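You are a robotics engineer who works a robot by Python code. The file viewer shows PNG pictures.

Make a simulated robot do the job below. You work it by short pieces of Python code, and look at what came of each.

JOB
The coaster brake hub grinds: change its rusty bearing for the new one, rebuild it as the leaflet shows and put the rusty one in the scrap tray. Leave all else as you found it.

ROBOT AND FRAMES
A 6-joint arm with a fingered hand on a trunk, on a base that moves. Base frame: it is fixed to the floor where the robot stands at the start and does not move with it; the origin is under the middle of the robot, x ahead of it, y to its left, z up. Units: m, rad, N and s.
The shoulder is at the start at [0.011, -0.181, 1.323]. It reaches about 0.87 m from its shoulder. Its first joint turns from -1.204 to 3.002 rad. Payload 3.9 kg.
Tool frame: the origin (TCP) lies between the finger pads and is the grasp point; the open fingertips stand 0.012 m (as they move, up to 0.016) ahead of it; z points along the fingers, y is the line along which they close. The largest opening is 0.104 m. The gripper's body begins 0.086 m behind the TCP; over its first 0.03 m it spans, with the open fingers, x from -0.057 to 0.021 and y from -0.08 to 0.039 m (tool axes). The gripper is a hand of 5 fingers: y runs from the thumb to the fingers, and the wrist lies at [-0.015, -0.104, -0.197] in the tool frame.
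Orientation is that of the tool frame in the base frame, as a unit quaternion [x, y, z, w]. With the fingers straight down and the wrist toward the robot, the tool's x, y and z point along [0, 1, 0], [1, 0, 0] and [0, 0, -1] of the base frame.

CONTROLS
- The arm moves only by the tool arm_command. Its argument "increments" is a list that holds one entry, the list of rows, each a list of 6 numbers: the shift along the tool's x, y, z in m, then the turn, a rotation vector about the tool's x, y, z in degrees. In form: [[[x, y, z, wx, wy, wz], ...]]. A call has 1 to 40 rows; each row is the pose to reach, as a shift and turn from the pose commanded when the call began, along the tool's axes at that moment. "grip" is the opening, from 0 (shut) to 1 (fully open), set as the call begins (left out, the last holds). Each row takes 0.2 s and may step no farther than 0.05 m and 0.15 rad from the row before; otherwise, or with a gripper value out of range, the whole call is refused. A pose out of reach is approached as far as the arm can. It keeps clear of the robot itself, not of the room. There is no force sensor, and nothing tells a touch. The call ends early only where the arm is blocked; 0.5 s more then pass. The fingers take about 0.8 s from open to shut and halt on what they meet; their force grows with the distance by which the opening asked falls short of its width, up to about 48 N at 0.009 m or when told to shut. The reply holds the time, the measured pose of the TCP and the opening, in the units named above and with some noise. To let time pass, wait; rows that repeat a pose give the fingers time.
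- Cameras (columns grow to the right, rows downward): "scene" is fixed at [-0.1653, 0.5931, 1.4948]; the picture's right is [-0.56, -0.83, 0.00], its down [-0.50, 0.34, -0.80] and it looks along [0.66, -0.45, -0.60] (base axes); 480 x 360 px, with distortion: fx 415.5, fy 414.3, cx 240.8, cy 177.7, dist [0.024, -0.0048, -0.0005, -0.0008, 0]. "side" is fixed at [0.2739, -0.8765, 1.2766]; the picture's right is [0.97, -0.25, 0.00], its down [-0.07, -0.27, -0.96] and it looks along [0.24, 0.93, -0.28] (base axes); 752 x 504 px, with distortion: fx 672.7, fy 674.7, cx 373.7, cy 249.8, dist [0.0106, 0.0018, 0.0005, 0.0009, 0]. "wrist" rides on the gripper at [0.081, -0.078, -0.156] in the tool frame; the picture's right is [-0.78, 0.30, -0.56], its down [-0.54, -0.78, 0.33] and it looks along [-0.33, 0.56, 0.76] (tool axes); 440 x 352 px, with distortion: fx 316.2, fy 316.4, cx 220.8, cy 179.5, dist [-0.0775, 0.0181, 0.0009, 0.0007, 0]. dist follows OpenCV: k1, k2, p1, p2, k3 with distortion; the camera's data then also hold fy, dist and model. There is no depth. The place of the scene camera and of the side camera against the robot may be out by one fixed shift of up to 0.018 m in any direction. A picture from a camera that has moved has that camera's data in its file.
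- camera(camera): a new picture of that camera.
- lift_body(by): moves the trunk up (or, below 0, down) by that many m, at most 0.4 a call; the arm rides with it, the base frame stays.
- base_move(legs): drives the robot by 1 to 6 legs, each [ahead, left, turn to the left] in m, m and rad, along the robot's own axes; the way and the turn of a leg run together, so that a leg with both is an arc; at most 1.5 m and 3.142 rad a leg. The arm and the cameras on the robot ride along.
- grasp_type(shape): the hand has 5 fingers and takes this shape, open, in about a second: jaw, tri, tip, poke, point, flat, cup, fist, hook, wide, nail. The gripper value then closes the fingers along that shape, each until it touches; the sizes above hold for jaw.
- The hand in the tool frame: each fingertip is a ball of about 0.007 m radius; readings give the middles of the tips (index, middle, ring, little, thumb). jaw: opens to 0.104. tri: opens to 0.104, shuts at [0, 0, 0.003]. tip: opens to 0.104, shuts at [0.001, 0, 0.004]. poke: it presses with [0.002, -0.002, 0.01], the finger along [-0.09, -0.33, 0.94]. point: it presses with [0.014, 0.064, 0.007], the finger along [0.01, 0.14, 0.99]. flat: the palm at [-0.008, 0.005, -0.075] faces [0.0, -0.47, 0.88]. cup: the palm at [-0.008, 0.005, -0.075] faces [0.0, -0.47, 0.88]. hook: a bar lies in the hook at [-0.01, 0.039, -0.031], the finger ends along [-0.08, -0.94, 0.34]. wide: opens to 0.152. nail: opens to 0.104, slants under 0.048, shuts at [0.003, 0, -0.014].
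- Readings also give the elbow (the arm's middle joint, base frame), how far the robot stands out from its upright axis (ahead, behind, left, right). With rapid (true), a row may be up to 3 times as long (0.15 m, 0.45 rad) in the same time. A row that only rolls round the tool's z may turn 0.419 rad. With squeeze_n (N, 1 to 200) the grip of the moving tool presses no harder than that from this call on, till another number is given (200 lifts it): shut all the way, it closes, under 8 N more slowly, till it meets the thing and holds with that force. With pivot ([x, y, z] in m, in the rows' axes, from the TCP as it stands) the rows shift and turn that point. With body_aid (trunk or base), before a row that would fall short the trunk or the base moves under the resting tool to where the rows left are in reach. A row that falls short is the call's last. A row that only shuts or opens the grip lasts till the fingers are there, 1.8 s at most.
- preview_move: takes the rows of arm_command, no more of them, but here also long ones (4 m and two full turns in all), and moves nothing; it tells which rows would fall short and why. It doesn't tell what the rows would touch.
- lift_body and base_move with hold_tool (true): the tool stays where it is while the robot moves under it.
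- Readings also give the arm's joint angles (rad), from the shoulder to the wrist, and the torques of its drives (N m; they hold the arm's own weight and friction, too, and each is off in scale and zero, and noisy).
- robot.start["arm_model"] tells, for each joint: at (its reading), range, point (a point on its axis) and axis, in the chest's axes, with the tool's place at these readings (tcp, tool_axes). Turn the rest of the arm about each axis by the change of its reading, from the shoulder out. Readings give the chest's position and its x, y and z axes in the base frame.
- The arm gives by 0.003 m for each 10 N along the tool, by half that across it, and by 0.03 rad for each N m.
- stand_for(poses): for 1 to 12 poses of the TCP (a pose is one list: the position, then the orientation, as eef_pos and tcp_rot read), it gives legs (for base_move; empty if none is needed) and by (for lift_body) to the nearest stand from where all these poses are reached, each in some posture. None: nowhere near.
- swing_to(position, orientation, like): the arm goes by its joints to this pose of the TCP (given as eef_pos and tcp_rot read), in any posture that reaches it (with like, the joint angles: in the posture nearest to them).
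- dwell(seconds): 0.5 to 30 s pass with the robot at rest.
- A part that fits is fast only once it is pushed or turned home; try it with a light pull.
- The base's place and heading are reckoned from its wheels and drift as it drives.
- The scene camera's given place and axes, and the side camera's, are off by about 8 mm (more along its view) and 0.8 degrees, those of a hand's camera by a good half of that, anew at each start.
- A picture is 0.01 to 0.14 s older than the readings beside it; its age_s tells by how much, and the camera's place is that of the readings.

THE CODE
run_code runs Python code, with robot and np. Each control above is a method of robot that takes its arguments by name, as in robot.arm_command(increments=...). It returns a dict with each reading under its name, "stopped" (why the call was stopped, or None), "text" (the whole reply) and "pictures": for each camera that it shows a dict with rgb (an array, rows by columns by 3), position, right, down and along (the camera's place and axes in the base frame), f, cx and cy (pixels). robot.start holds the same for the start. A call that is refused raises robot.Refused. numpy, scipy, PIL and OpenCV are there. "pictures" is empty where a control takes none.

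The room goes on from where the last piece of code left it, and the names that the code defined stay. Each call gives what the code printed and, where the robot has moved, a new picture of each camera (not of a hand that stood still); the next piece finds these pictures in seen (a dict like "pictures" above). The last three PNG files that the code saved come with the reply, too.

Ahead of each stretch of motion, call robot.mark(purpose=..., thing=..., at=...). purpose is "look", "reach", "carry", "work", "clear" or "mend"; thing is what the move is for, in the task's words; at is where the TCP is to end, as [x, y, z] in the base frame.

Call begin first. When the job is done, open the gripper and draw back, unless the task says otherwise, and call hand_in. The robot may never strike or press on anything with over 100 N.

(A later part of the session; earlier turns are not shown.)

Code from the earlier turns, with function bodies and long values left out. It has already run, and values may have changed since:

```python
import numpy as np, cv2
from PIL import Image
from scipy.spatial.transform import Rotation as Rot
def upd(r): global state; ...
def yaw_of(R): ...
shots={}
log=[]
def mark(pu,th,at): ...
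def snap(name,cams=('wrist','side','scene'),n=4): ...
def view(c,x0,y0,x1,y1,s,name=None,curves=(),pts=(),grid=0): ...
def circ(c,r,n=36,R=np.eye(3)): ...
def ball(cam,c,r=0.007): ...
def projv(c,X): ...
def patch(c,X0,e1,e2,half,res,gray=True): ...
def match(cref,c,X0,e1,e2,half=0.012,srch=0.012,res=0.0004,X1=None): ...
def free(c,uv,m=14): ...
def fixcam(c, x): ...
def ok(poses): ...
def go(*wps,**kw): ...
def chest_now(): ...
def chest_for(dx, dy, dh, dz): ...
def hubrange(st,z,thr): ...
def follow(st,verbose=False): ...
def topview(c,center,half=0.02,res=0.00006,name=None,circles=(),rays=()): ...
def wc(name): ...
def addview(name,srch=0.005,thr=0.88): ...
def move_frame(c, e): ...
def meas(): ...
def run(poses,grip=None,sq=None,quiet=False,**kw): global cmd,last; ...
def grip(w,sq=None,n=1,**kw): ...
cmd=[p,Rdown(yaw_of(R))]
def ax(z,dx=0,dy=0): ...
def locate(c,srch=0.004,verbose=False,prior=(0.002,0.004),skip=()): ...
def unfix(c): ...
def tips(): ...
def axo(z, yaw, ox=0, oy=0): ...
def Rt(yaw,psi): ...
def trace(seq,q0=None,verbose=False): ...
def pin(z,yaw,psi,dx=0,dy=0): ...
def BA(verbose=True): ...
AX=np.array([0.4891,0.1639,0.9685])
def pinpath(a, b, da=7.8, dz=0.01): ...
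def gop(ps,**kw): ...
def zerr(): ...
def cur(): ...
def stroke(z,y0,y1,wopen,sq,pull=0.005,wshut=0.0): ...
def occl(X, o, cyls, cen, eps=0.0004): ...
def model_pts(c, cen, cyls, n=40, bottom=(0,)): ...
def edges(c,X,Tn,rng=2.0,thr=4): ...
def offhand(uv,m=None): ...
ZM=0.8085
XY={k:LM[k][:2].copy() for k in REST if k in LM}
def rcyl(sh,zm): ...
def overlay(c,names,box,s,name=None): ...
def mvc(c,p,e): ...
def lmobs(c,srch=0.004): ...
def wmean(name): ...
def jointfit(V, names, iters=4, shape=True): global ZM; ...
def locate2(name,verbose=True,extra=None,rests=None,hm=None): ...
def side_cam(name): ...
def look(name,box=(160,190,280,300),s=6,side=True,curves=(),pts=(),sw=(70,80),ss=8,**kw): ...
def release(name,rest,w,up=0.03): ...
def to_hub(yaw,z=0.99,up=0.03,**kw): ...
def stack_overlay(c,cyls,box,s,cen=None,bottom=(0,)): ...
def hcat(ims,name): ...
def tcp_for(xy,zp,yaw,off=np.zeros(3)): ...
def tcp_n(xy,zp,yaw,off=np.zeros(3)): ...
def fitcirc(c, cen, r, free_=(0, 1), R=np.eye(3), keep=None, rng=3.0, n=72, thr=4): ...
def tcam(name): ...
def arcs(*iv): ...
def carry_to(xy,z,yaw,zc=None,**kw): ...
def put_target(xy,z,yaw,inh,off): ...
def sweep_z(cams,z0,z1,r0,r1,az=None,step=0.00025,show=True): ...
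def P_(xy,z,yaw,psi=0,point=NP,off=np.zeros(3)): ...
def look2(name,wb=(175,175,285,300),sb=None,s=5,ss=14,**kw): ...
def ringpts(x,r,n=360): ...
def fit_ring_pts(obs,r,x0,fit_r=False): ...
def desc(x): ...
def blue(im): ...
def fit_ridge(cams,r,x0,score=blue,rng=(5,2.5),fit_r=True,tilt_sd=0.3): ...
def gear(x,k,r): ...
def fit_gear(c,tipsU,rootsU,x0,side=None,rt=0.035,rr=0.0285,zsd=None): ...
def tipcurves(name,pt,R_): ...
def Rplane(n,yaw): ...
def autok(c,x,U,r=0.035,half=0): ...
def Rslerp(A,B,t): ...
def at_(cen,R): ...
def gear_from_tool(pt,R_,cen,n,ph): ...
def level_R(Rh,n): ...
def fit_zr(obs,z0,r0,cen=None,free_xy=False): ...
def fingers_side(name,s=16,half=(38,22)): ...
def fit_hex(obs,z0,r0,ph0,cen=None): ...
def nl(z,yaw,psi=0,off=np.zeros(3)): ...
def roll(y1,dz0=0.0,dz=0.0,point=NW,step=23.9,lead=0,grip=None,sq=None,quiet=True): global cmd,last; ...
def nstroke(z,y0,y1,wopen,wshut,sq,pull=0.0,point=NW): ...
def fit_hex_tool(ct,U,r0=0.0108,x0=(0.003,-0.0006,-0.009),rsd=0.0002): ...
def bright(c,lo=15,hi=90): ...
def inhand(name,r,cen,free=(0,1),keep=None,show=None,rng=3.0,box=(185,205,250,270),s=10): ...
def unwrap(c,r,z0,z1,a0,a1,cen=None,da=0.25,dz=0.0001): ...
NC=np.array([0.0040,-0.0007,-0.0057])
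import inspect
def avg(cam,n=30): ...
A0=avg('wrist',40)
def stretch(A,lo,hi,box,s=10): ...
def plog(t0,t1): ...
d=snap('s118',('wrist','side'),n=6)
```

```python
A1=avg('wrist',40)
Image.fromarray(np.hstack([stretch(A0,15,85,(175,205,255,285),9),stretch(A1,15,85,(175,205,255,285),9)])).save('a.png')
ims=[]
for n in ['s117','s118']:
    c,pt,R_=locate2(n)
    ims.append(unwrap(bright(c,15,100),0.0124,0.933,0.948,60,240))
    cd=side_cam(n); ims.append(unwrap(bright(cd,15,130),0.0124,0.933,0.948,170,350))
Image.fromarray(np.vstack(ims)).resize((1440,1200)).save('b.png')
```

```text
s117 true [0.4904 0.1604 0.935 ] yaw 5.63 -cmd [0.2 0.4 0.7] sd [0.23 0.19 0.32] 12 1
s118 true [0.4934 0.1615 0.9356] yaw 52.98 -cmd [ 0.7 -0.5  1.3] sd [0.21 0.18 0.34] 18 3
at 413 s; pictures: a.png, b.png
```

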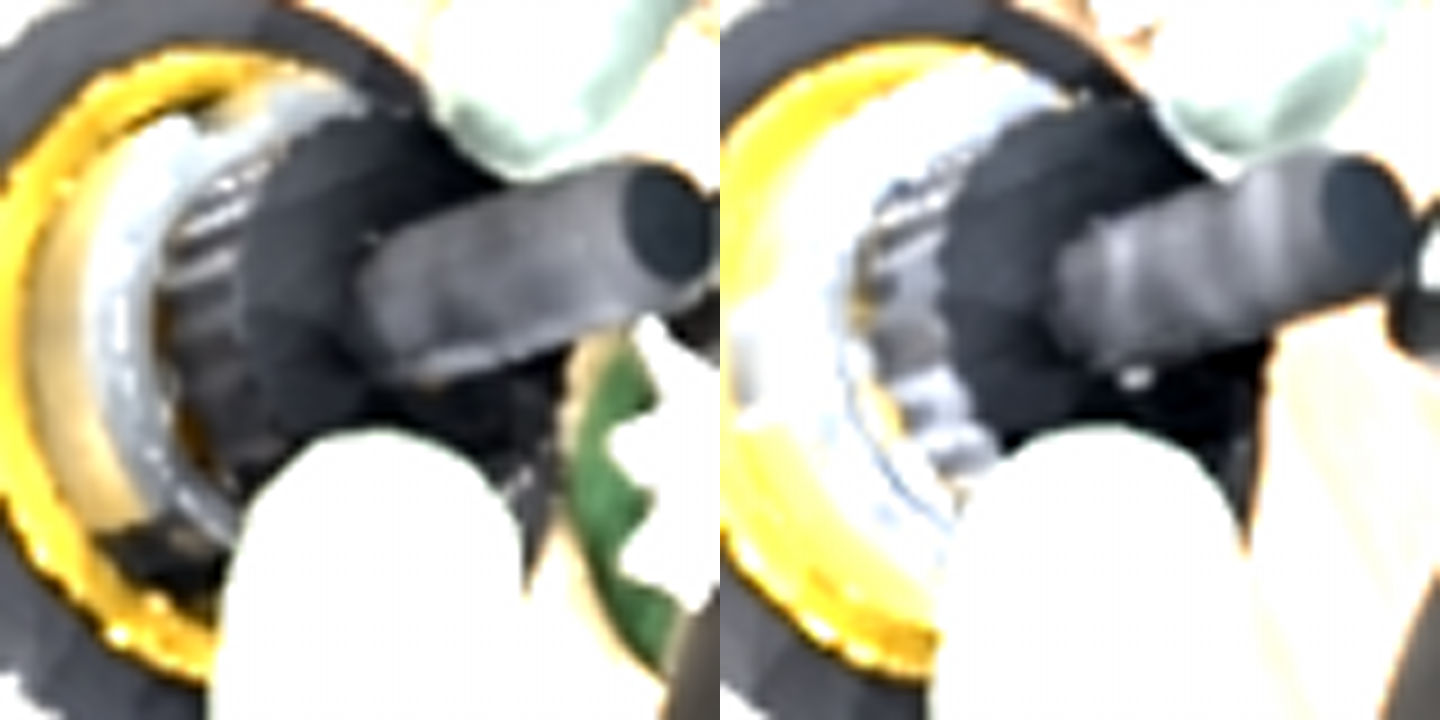

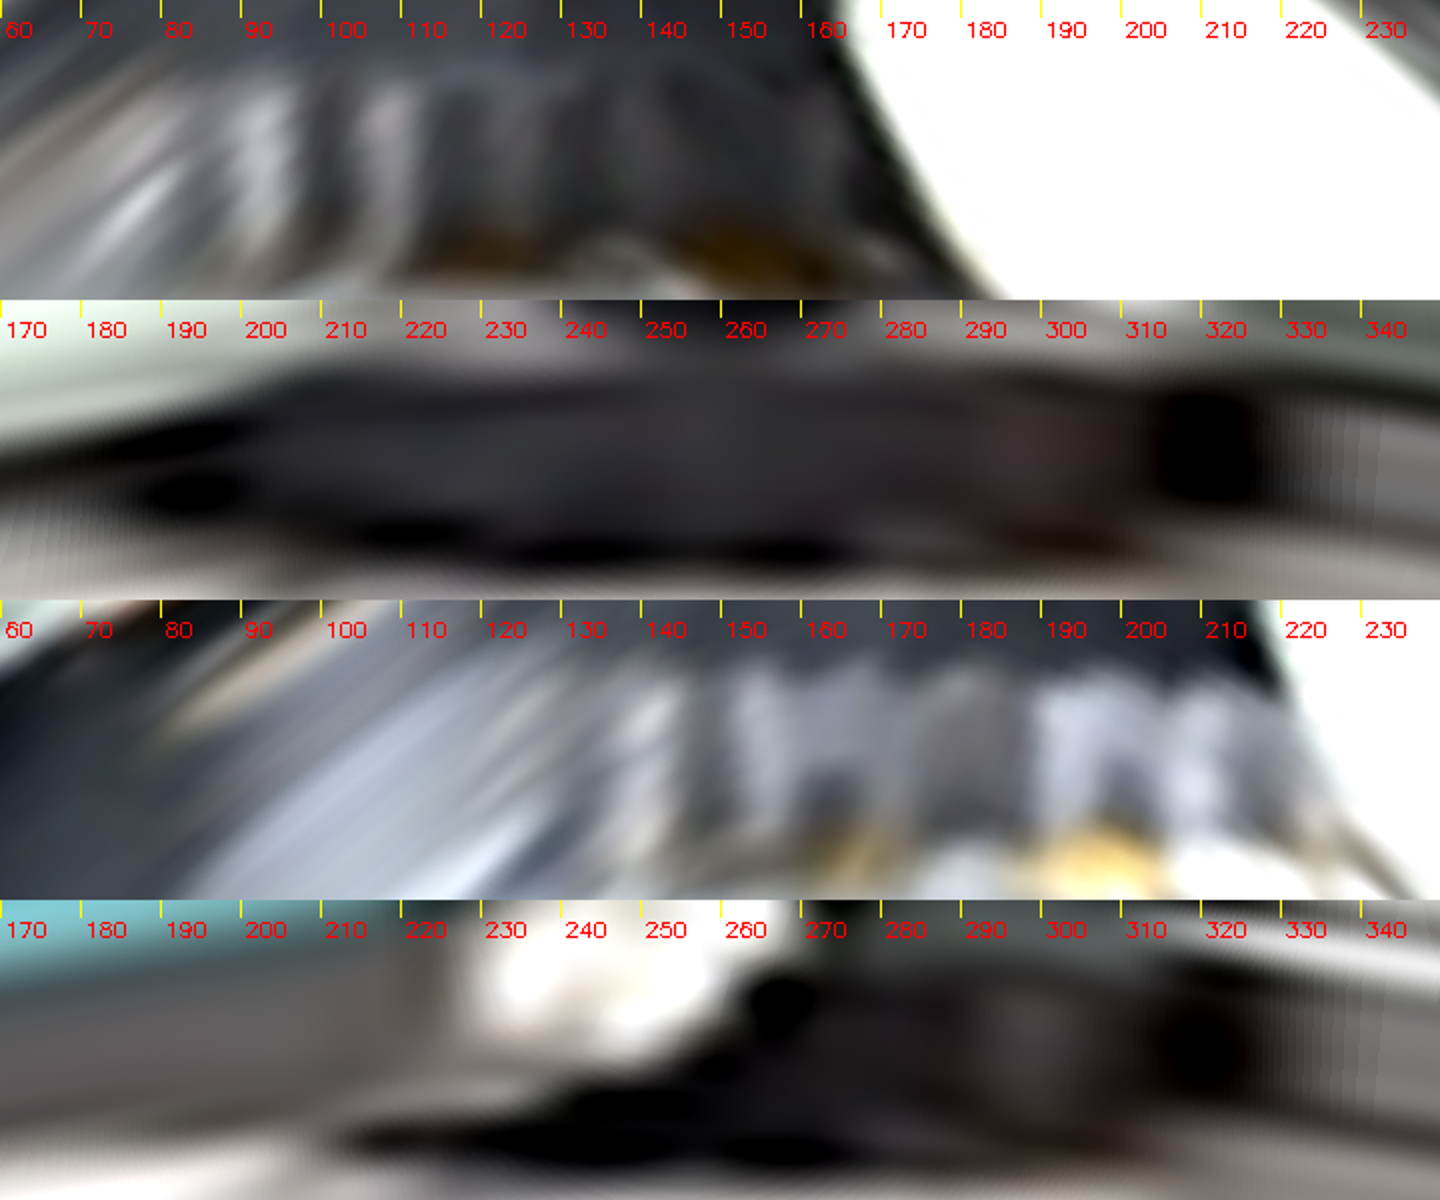

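```python
roll(117.4,point=NC,quiet=False)
for i in range(2):
    nstroke(0.9403+0.00033*i,-2,117.4,0.029,0.0135,200,point=NC)
zc=(cmd[0]+cmd[1]@NC)[2]
roll(-2,dz0=0.941-zc,lead=1,grip=0.029,sq=200,point=NC)
c,pt,R_=look2('s119')
Image.fromarray(np.vstack([unwrap(bright(locate2(n,verbose=False)[0],15,100),0.0124,0.933,0.950,60,240) for n in ['s117','s119']])).resize((1440,680)).save('b.png')
```

```text
t414.0 z 0.9400 yaw 117.2 err [1.8 0.9 2.2] zerr 1.4 w17.8 I [  3.1  15.8 -13.1] T [  3.7 -17.9 -15.3] tau1 16.65 
t419.2 z 0.9403 yaw 117.7 err [-0.8 -0.8  1. ] zerr 1.2 w18.2 I [  3.5  16.1 -12.8] T [  3.7 -17.5 -14.5] tau1 19.62 
t424.1 z 0.9406 yaw 117.8 err [-0.5 -0.1 -0.1] zerr -0.1 w19.1 I [  3.   17.2 -13.5] T [  3.4 -18.1 -15.9] tau1 20.97 
s119 true [0.4898 0.1606 0.9351] yaw -1.80 -cmd [ 0.1  0.7 -0.2] sd [0.21 0.18 0.29] 12 1
at 426 s; pictures: scene, wrist, side, s119.png, b.png
```

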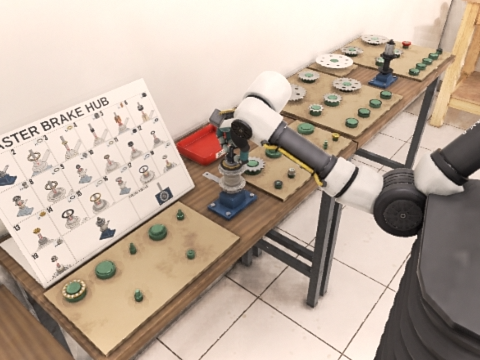

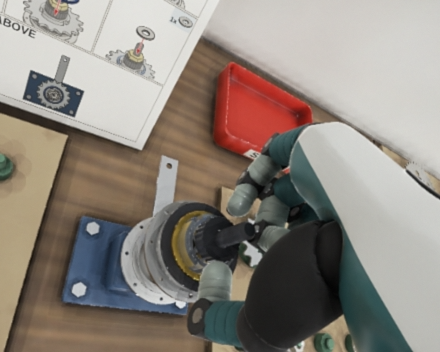

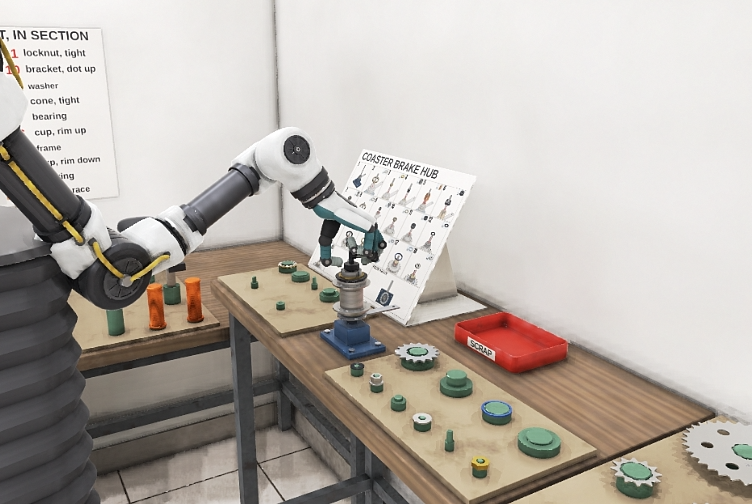

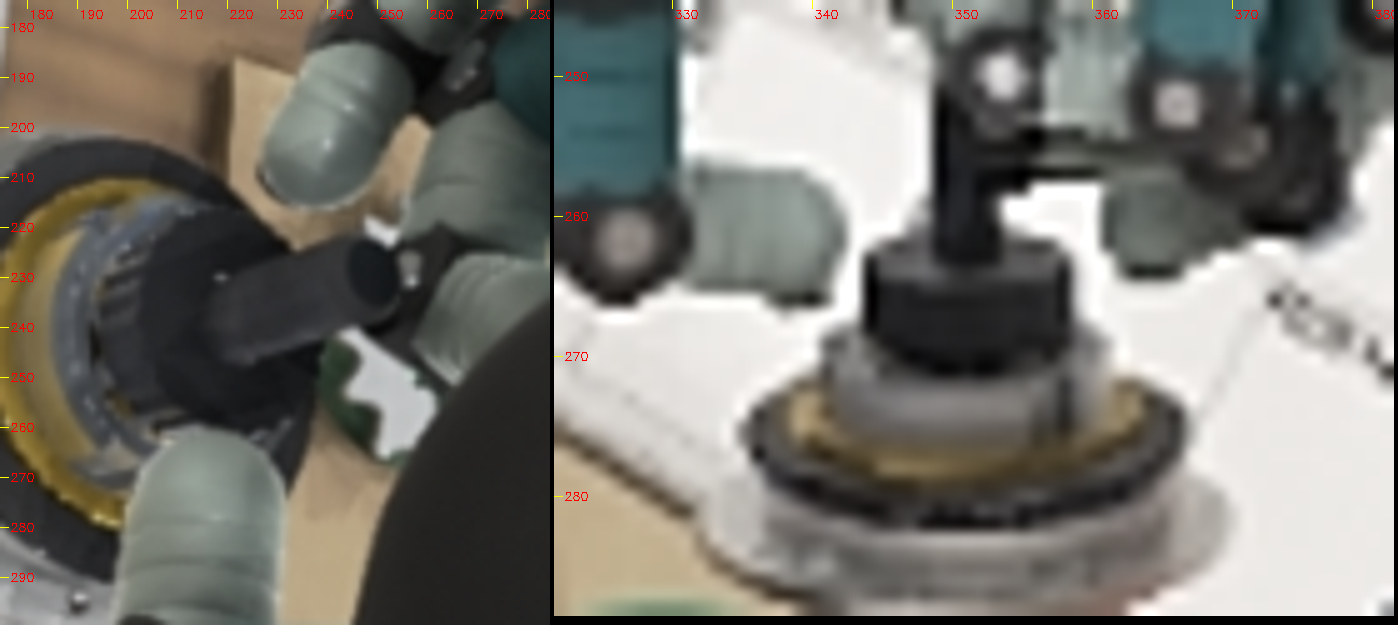

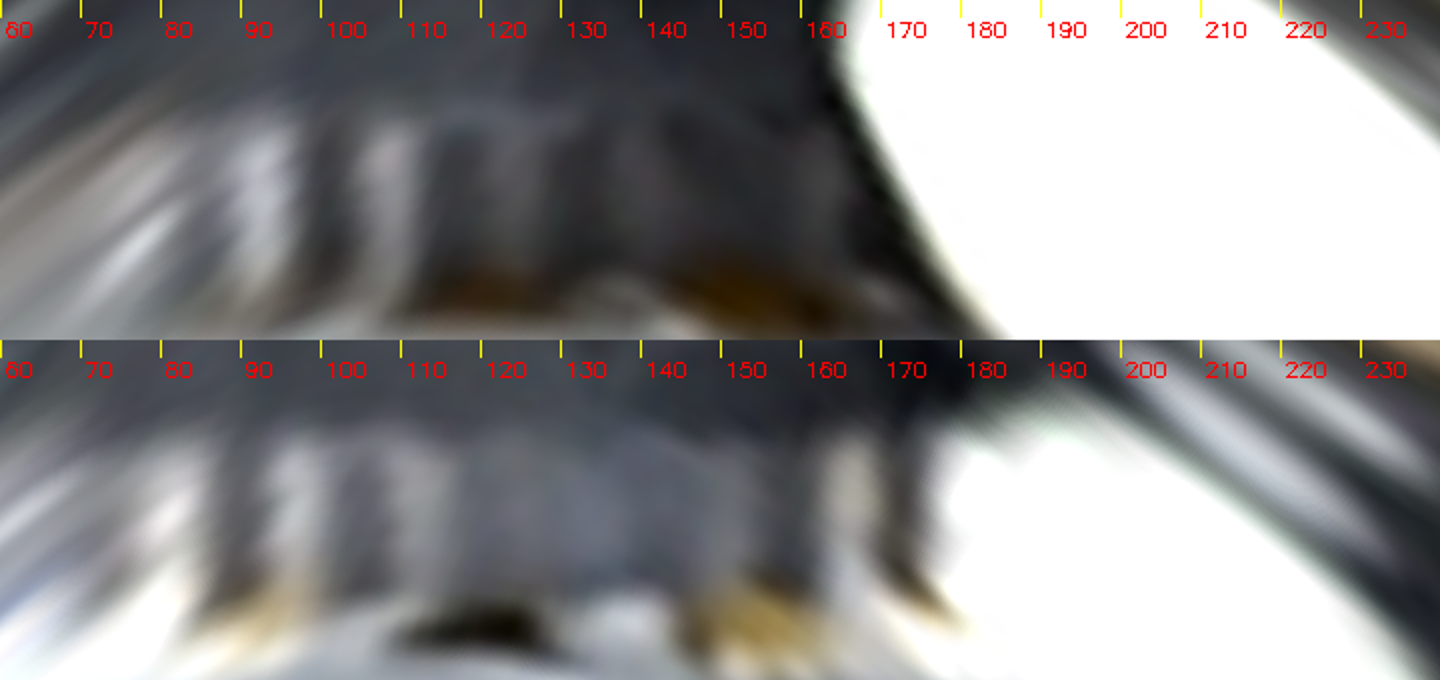

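```python
grip(0.0135,200,quiet=True); roll(117.4,point=NC,quiet=False)
for i in range(6):
    nstroke(0.9413+0.00033*i,-2,117.4,0.027,0.0135,200,point=NC)
c,pt,R_=look2('s120')
```

```text
t429.0 z 0.9410 yaw 117.6 err [-1.6 -1.2 -0.8] zerr -0.1 w20.0 I [  3.3  16.9 -14. ] T [  2.6 -18.  -15.1] tau1 20.8 
t433.8 z 0.9413 yaw 117.8 err [ 0.8 -1.1  1. ] zerr 0.5 w18.7 I [  2.7  15.5 -12.7] T [  3.1 -17.6 -14.8] tau1 21.46 
t438.5 z 0.9416 yaw 117.8 err [-0.9 -0.3  1.4] zerr 1.1 w18.9 I [  2.7  16.1 -12.7] T [  3.  -18.8 -15.3] tau1 21.19 
t443.3 z 0.9420 yaw 118.0 err [-1.2 -0.1  1.1] zerr 0.7 w19.5 I [  2.9  16.9 -14.3] T [  3.6 -18.9 -15. ] tau1 19.9 
t447.9 z 0.9423 yaw 117.9 err [-1.7 -0.2  0.4] zerr 0.9 w20.3 I [  3.1  17.5 -14.4] T [  4.  -17.7 -15.6] tau1 20.33 
t452.6 z 0.9426 yaw 118.0 err [-0.1 -0.2 -0.3] zerr -0.0 w19.1 I [  3.4  17.2 -14.1] T [  2.7 -17.4 -15. ] tau1 20.23 
t457.2 z 0.9430 yaw 117.6 err [-2.1 -0.3  2.4] zerr 1.9 w18.8 I [  3.   16.1 -13.8] T [  3.9 -17.3 -14.7] tau1 20.86 
s120 true [0.4924 0.166  0.9383] yaw 117.67 -cmd [ 0.1 -0.3  1. ] sd [0.24 0.2  0.52] 1 3
at 457 s; pictures: scene, wrist, side, s120.png
```

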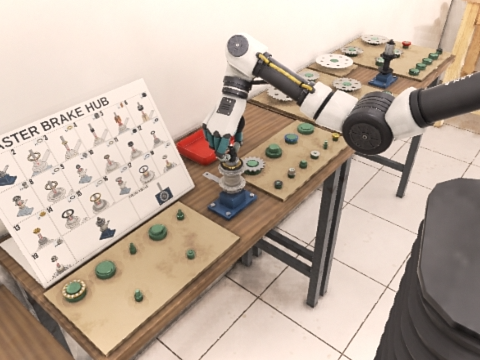

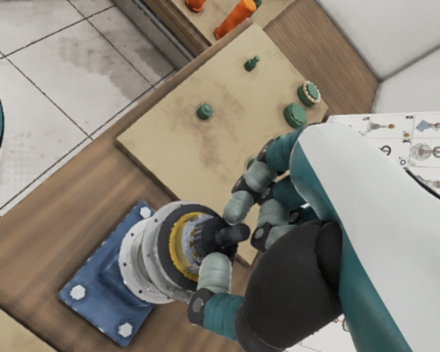

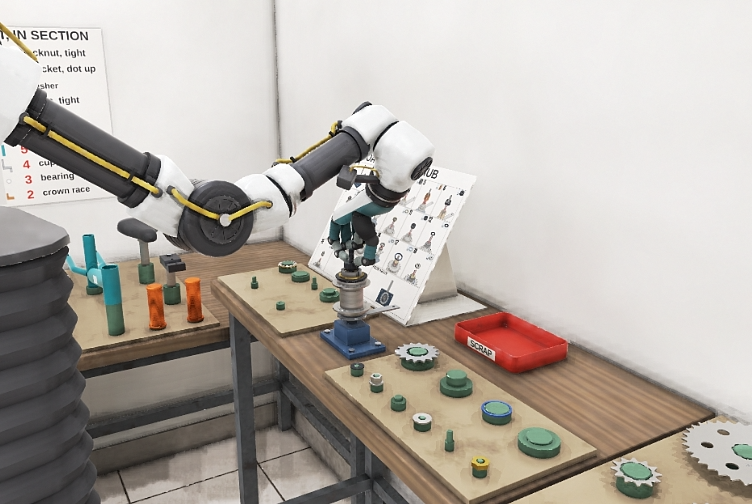

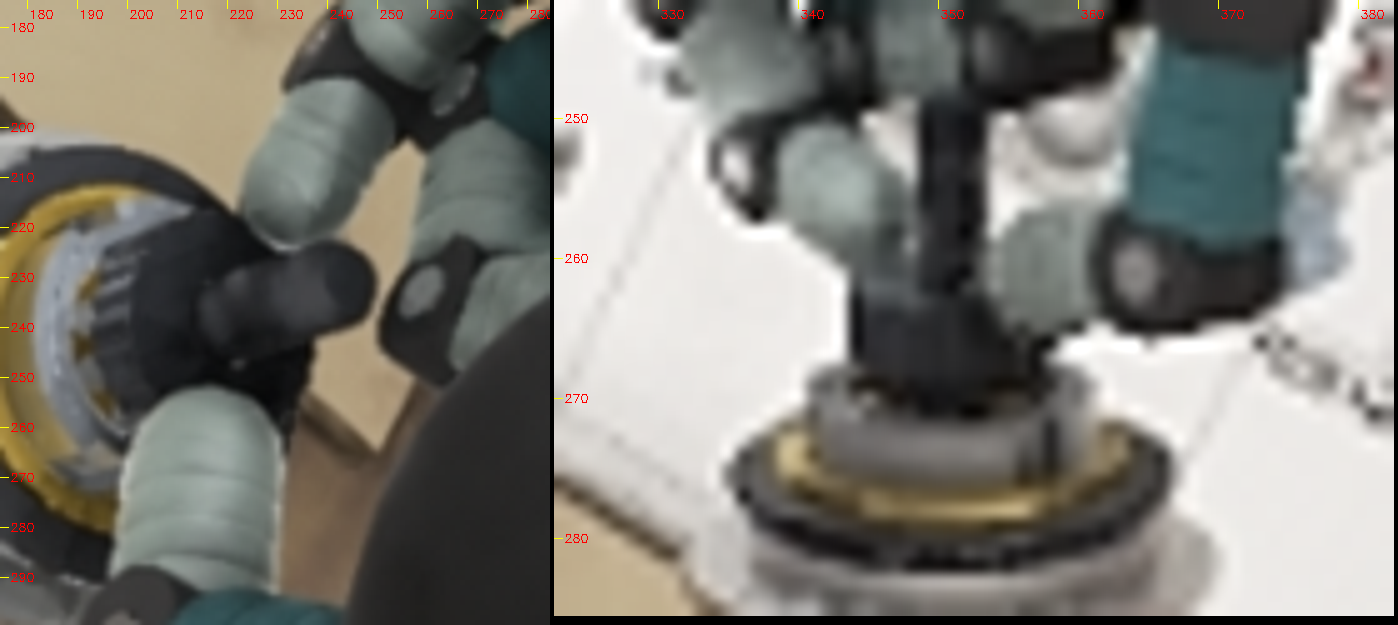

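```python
nstroke(0.9433,-2,117.4,0.027,0.0135,200,point=NC)
nstroke(0.9436,-2,117.4,0.027,0.0135,200,point=NC,pull=0.006)
c,pt,R_=look2('s121')
```

```text
t461.9 z 0.9433 yaw 117.7 err [-1.2 -0.6  1.1] zerr 1.3 w20.0 I [  2.8  17.7 -13.7] T [  3.5 -17.7 -14.5] tau1 20.35 
t466.8 z 0.9496 yaw 117.6 err [-1.5 -0.7 -0.3] zerr -0.3 w16.8 I [  3.9  11.8 -15.2] T [  2.9 -13.6 -17. ] tau1 22.88 
s121 true [0.4917 0.1658 0.9435] yaw 117.65 -cmd [-0.6 -0.6 -0.4] sd [0.32 0.21 0.37] 2 3
at 467 s; pictures: scene, wrist, side, s121.png
```

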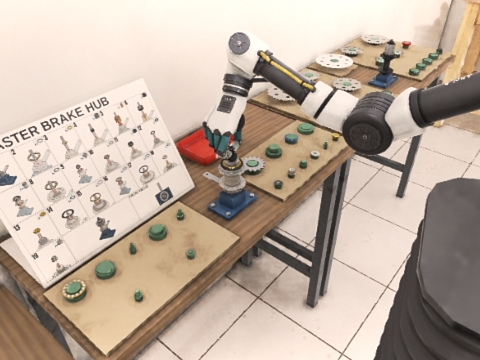

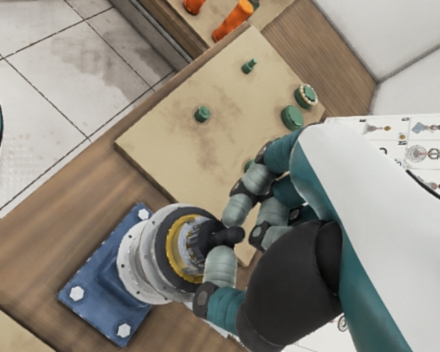

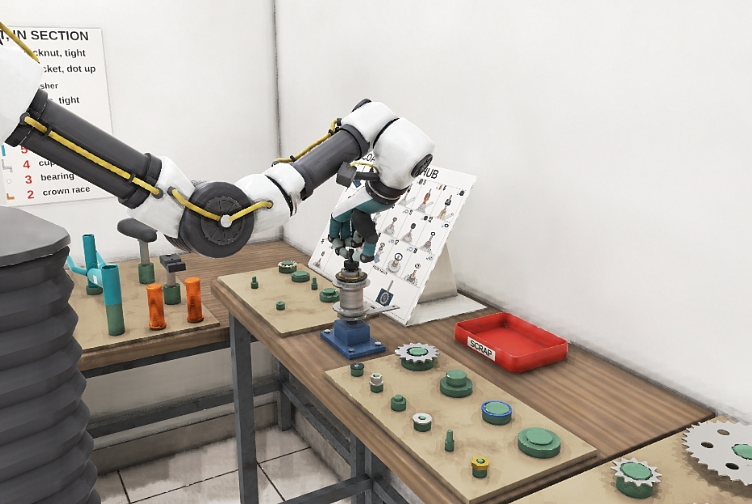

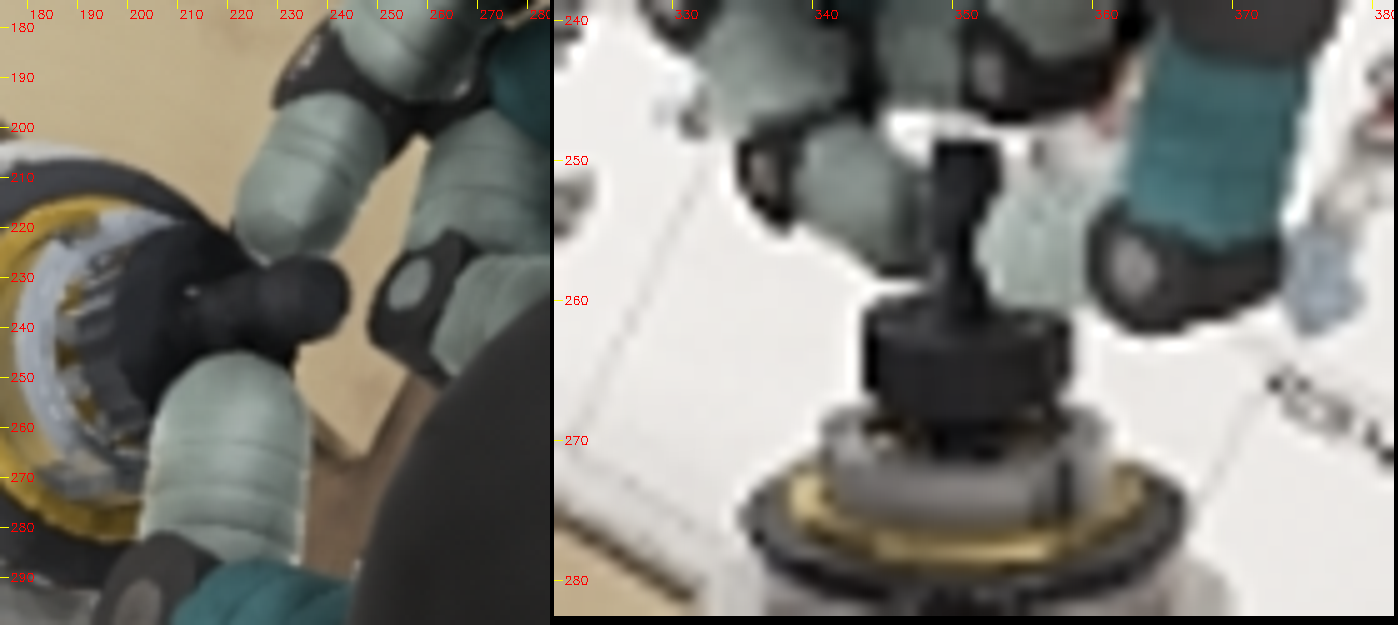

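```python
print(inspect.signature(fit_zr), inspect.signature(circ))
def circ3(cen,r,z,n=90): 
    a=np.linspace(0,2*np.pi,n,endpoint=False); return np.c_[cen[0]+r*np.cos(a),cen[1]+r*np.sin(a),np.full(n,z)]
ims=[]
for n in ['s117','s119','s121']:
    c=locate2(n,verbose=False)[0]; y=yaw_of(shots[n]['cmd'][1]); a0=int(y+70)
    im=unwrap(bright(c,15,100),0.0124,0.930,0.954,a0,a0+120)
    im=cv2.resize(im,None,fx=2,fy=2)
    for z in range(932,954,2): 
        Y=int((954-z)*20); cv2.line(im,(0,Y),(30,Y),(0,255,0),1); cv2.putText(im,str(z),(32,Y+4),0,0.4,(0,255,0),1)
    ims.append(im)
Image.fromarray(np.vstack(ims)).save('b.png')
hcat([view(side_cam(n),335,245,367,280,14,curves=[(circ3(AX,0.0124,z,40),(255,0,0))]) for n,z in [('s117',0.9442),('s119',0.9454),('s121',0.9482)]],'a.png')
```

```text
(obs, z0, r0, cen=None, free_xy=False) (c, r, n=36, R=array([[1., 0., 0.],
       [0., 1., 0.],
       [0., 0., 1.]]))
at 467 s; pictures: b.png, a.png
```

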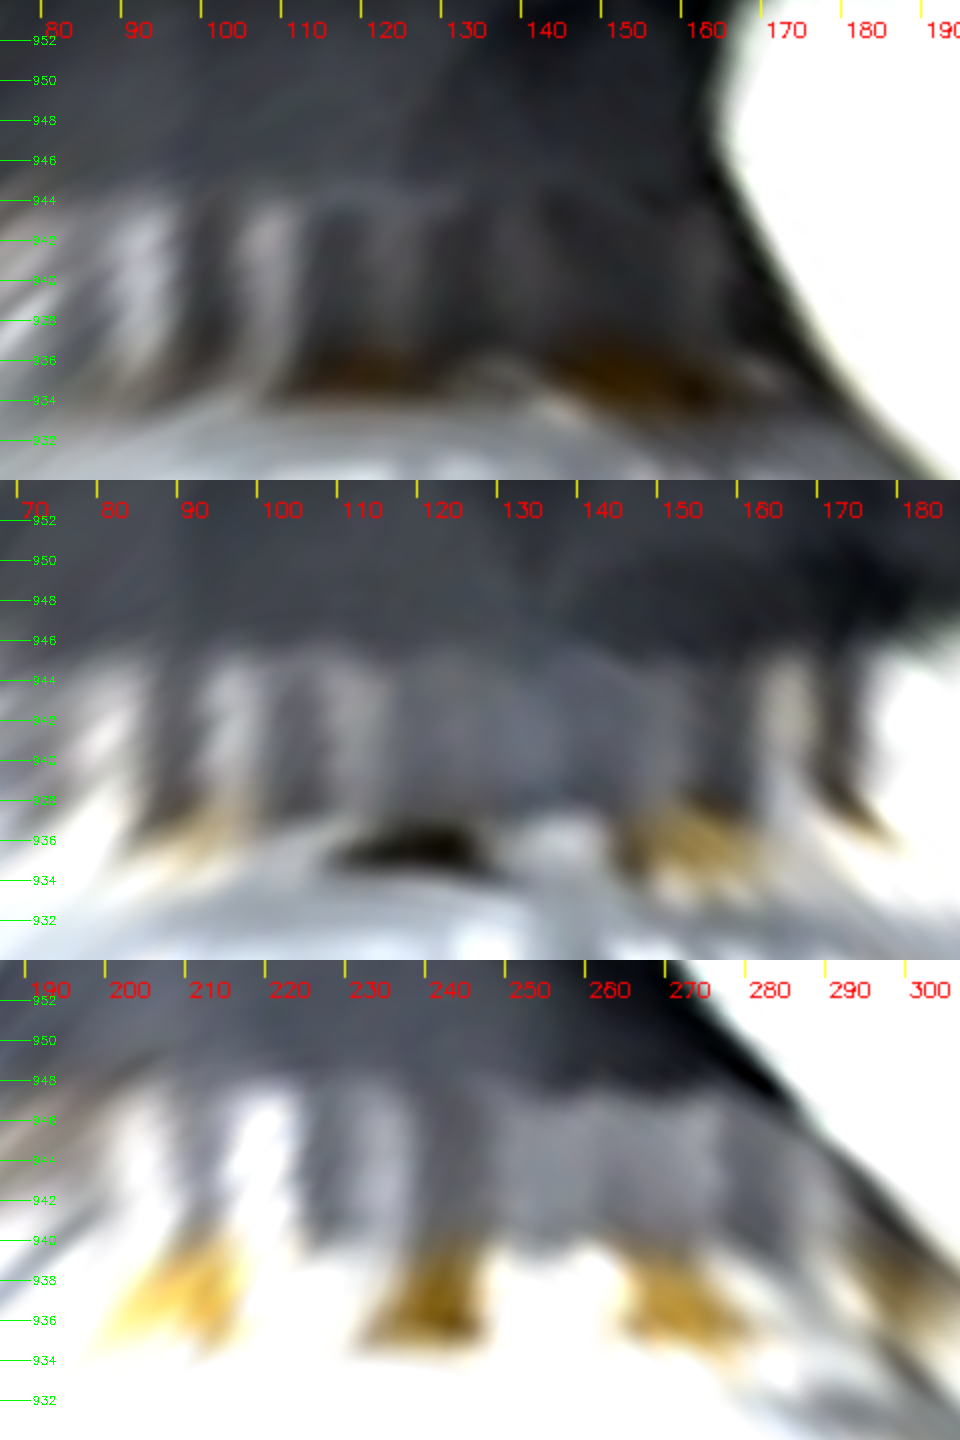

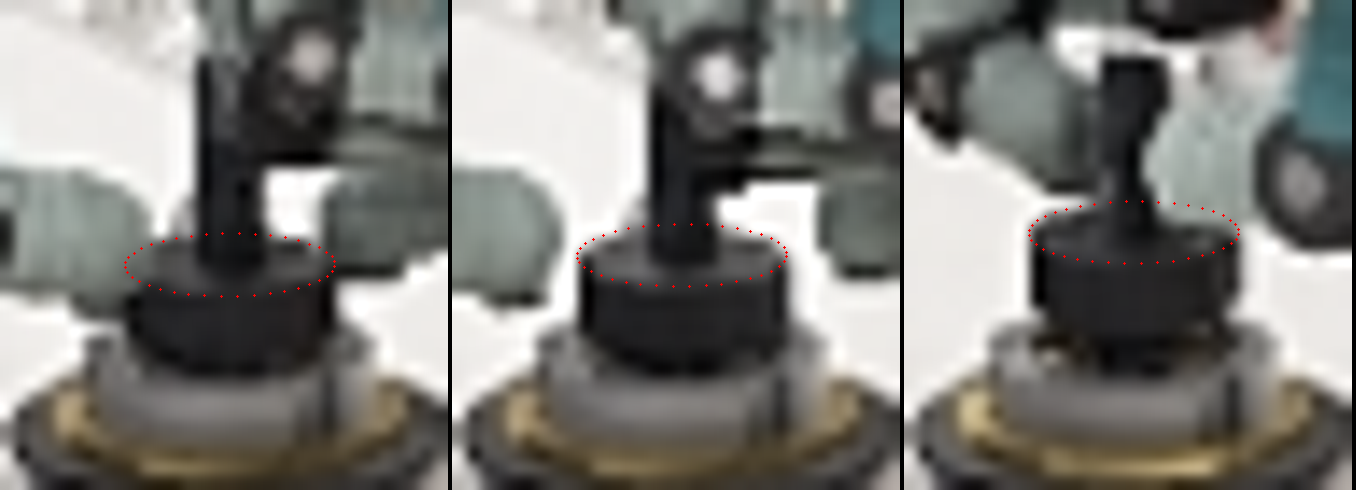

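```python
def roll2(y1,z1=None,point=NC,grip=None,sq=None,quiet=True,prof=None,step=23.9):
    # roll about the pivot, height change spread over the rows (pure rolls may be longer, so height goes in the last, short row)
    global cmd,last
    y0=yaw_of(cmd[1]); cen=cmd[0]+cmd[1]@point; dz=0 if z1 is None else z1-cen[2]
    return roll(y1,dz=dz,point=point,grip=grip,sq=sq,quiet=quiet,step=step)
roll2(-2,0.9425,grip=0.027,sq=200)
grip(0.0135,200,quiet=True); roll(117.4,point=NC,quiet=False)
nstroke(0.9428,-2,117.4,0.027,0.0135,200,point=NC)
roll2(-2,0.9405,grip=0.030,sq=200)
grip(0.012,14)
c,pt,R_=look2('s122')
```

```text
t471.3 z 0.9425 yaw 117.7 err [ 0.5 -0.7  0.6] zerr 0.3 w18.2 I [  2.   16.3 -12.9] T [  4.3 -18.5 -15. ] tau1 19.99 
t476.2 z 0.9428 yaw 117.8 err [-0.3  0.2  1. ] zerr 0.8 w17.9 I [  1.8  16.9 -12.6] T [  3.  -17.8 -14.8] tau1 20.4 
t479.3 [0.4894 0.1603 0.933 ] yaw -1.9 err [-0.3  0.4 -1.8] [0.17 0.08 0.12] w20.0 I [  3.4  15.9 -14.3] T [  1.9 -18.2 -14.5] 
s122 true [0.4895 0.1605 0.9341] yaw -1.78 -cmd [-0.2  0.6 -0.7] sd [0.24 0.19 0.27] 11 1
at 479 s; pictures: scene, wrist, side, s122.png
```

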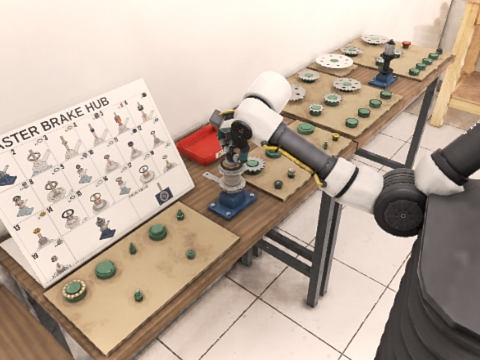

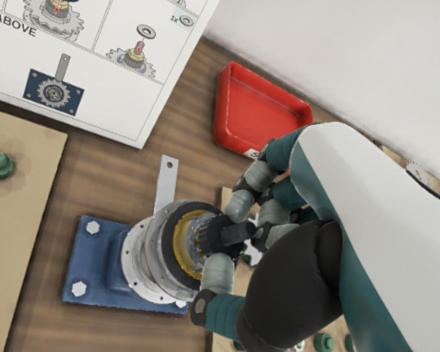

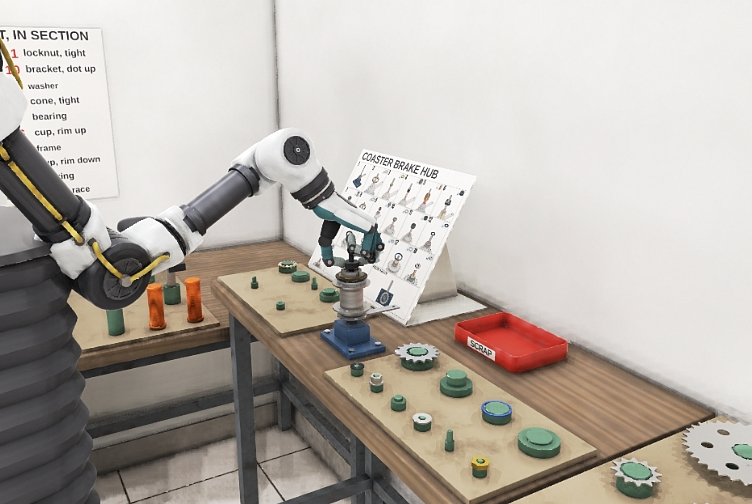

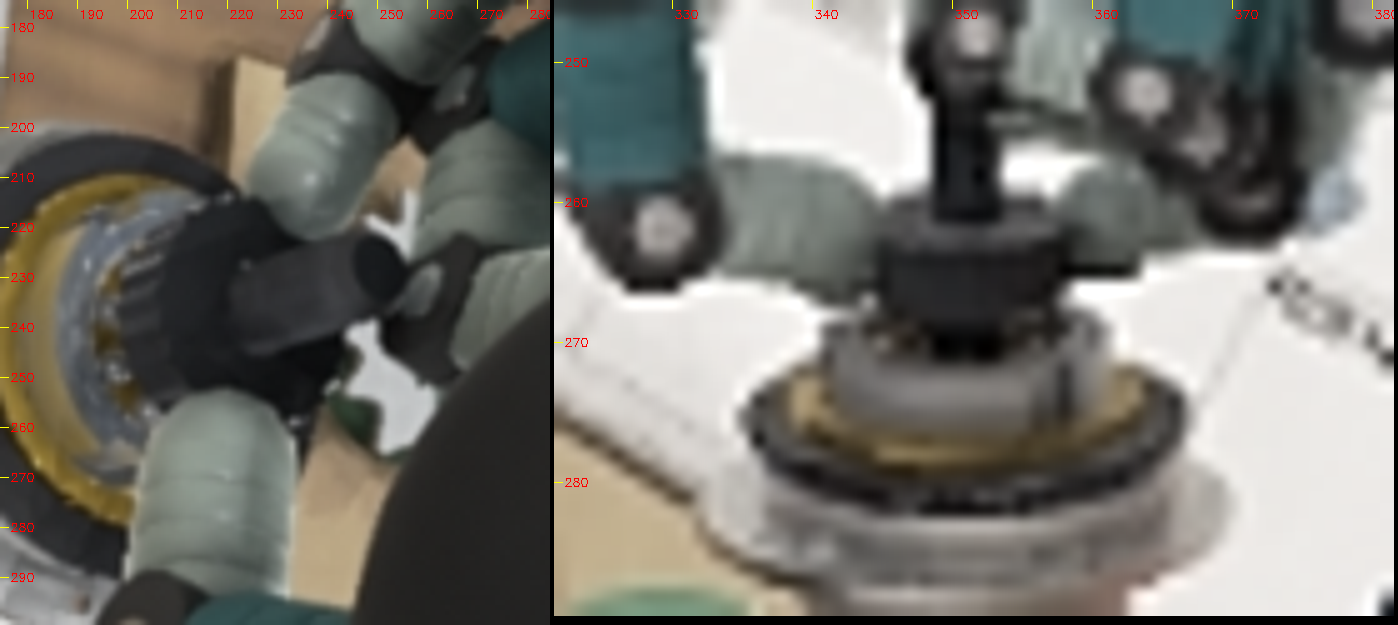

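```python
roll(69.5,dz=0.008,point=NC,quiet=False)
c,pt,R_=look2('s123')
```

```text
t480.7 z 0.9485 yaw 69.8 err [-1.9  0.  -0.4] zerr 0.3 w18.4 I [  2.3  16.1 -12.8] T [  2.2 -17.8 -13.5] tau1 19.41 
s123 true [0.492  0.1639 0.9432] yaw 69.80 -cmd [-1.1  0.8  0.4] sd [0.17 0.12 0.23] 26 5
at 481 s; pictures: scene, wrist, side, s123.png
```

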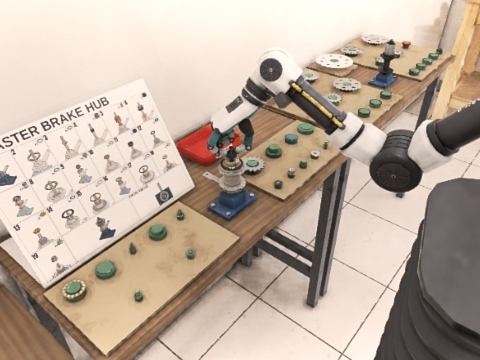

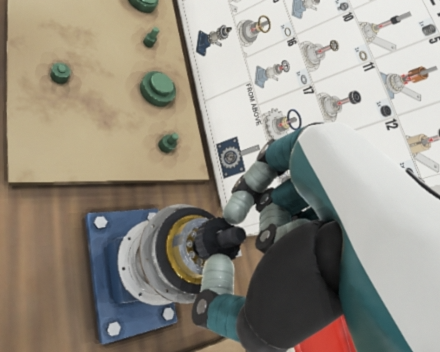

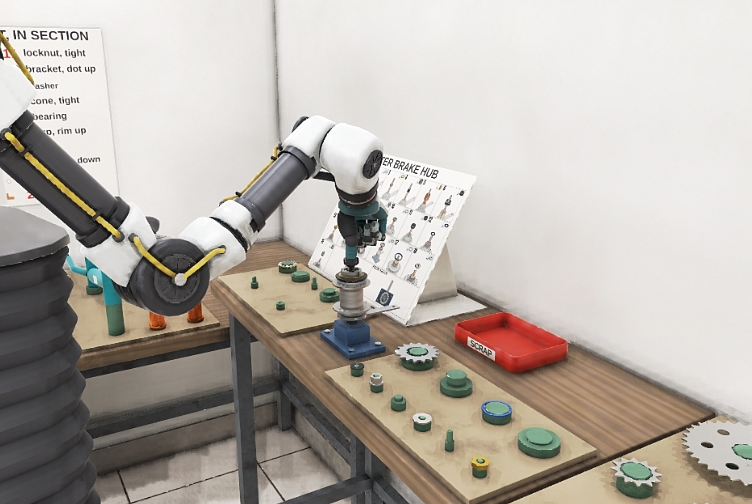

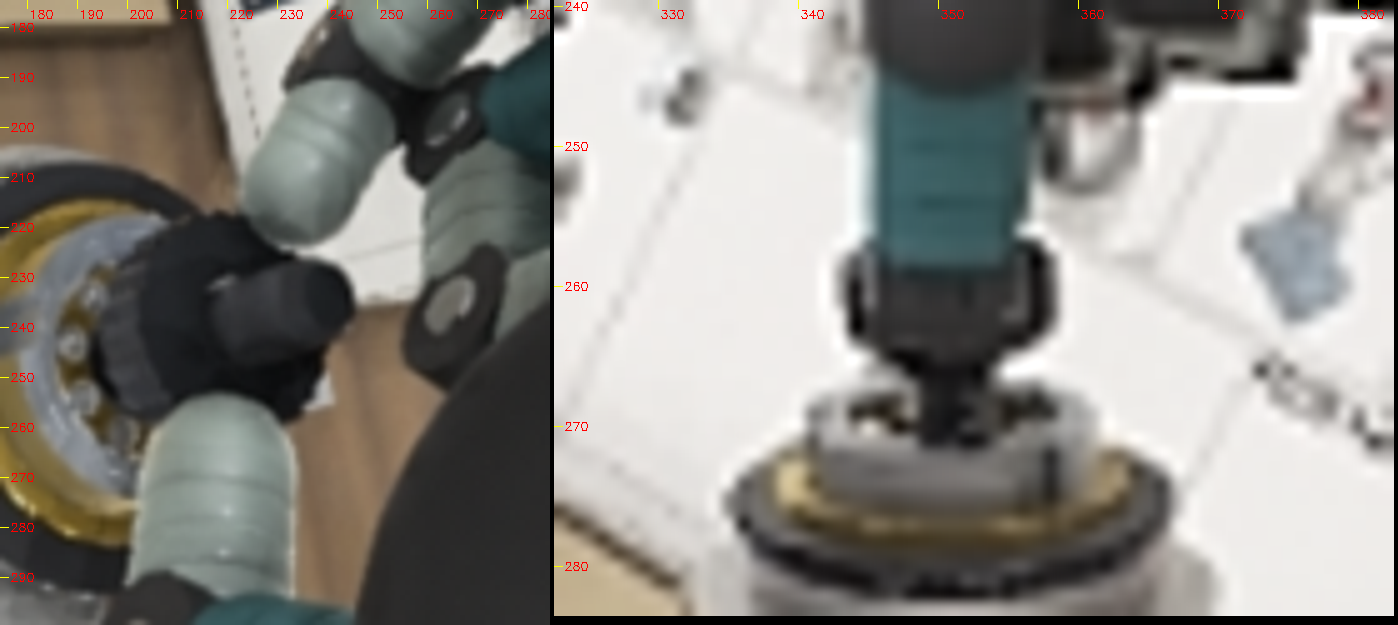

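```python
tg=put_target(XY['r5'],0.8225,20,(0.0040,-0.0007),np.array([0.002,0.0012,0]))
mark('carry','cone',tg)
p=cmd[0].copy(); v=tg[:2]-p[:2]; v/=np.linalg.norm(v)
go((p+[0.0005,-0.0005,0.014],69.5,0.007),(p+[0.0005,-0.0005,0.040],69.5,0.013),(np.r_[p[:2]+v*0.075,0.985],56,0.03,0.145),(np.r_[tg[:2],0.862],20,0.04,0.145),(np.r_[tg[:2],0.843],20,0.01))
c,pt,R_=look2('s124')
```

```text
t485.4 [ 0.5311 -0.1953  0.8428] yaw 20.0 err [ 1.3  0.6 -0.2] [ 0.01 -0.26 -0.03] w18.4 I [  2.3  16.1 -12.8] T [  2.7 -17.8 -14.1] 
s124 true [ 0.5325 -0.194   0.8426] yaw 20.16 -cmd [ 2.7  1.8 -0.4] sd [0.2  0.15 0.33] 0 3
at 485 s; pictures: scene, wrist, side, s124.png
```

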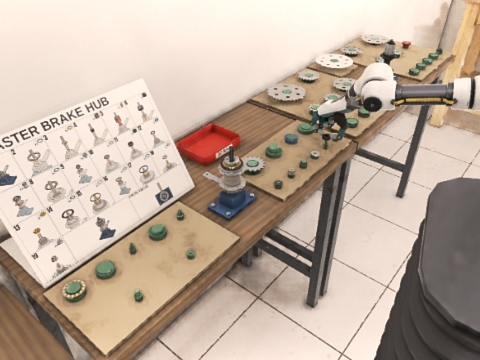

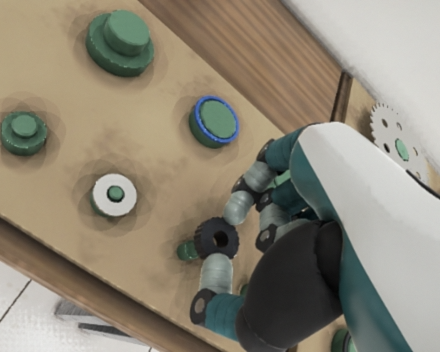

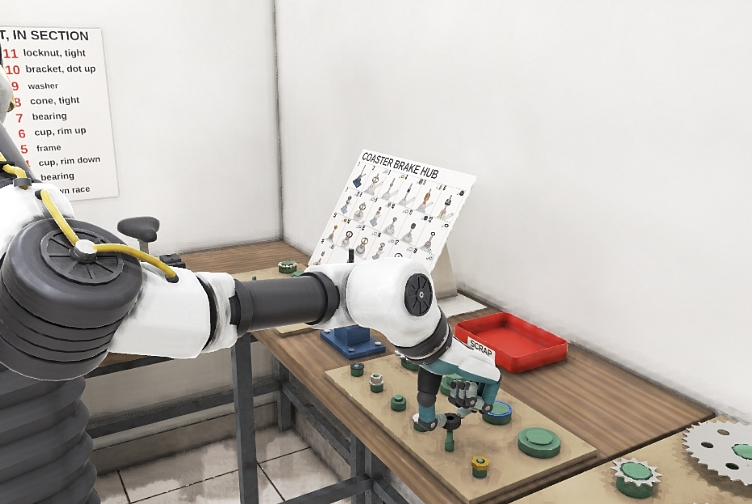

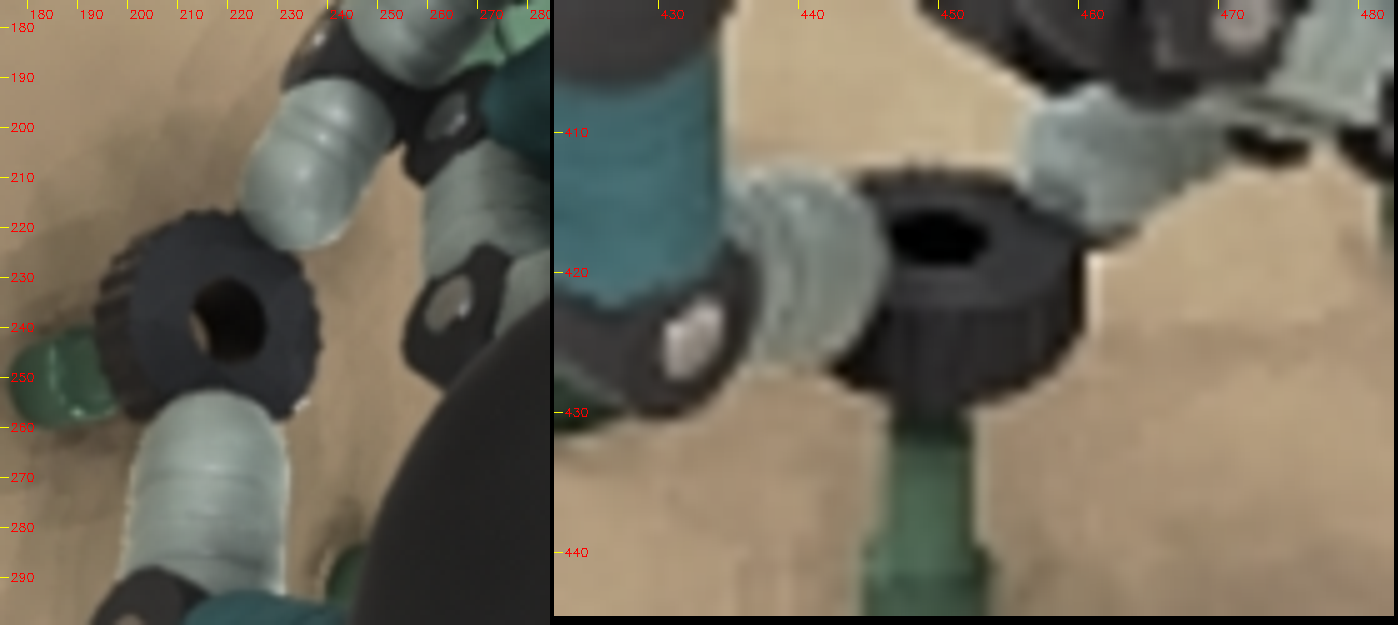

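```python
ct=tcam('s124')
for z in (-0.0115,-0.0125,-0.0135):
    cc,x,X,q=fitcirc(ct,np.array([0.004,-0.0007,z]),0.0049,(0,1),keep=None,rng=2.0) if True else None
    print(z,(cc*1e3).round(1),q)
cc,x,X,q=fitcirc(ct,np.array([0.004,-0.0007,-0.0125]),0.0049,(0,1),keep=None,rng=2.0)
X2=circ(cc,0.0124,60); X3=circ(cc+[0,0,0.008],0.0124,60)
w=pt+R_@cc; print('world top centre',w,'peg',XY['r5'])
cd=side_cam('s124')
hcat([view(ct,185,205,250,270,10,curves=[(X,(255,0,0)),(X2,(255,255,0)),(X3,(0,255,255))],grid=10),view(cd,430,400,470,445,14,curves=[(circ3(w,0.0049,w[2],30),(255,0,0)),(circ3(w,0.0124,w[2],50),(255,255,0)),(circ3(w,0.0124,w[2]-0.008,50),(0,255,255)),(circ3(XY['r5'],0.0035,ZM+0.025,20),(255,0,255)),(circ3(XY['r5'],0.0056,ZM+0.012,20),(255,0,255))])],'a.png')
```

```text
-0.0115 [  4.7  -2.  -11.5] (60.5, 0.44)
-0.0125 [  5.2  -2.5 -12.5] (60.3, 0.43)
-0.0135 [  5.8  -3.  -13.5] (59.4, 0.55)
world top centre [ 0.5283 -0.19    0.8551] peg [ 0.5298 -0.1911]
at 485 s; pictures: a.png
```

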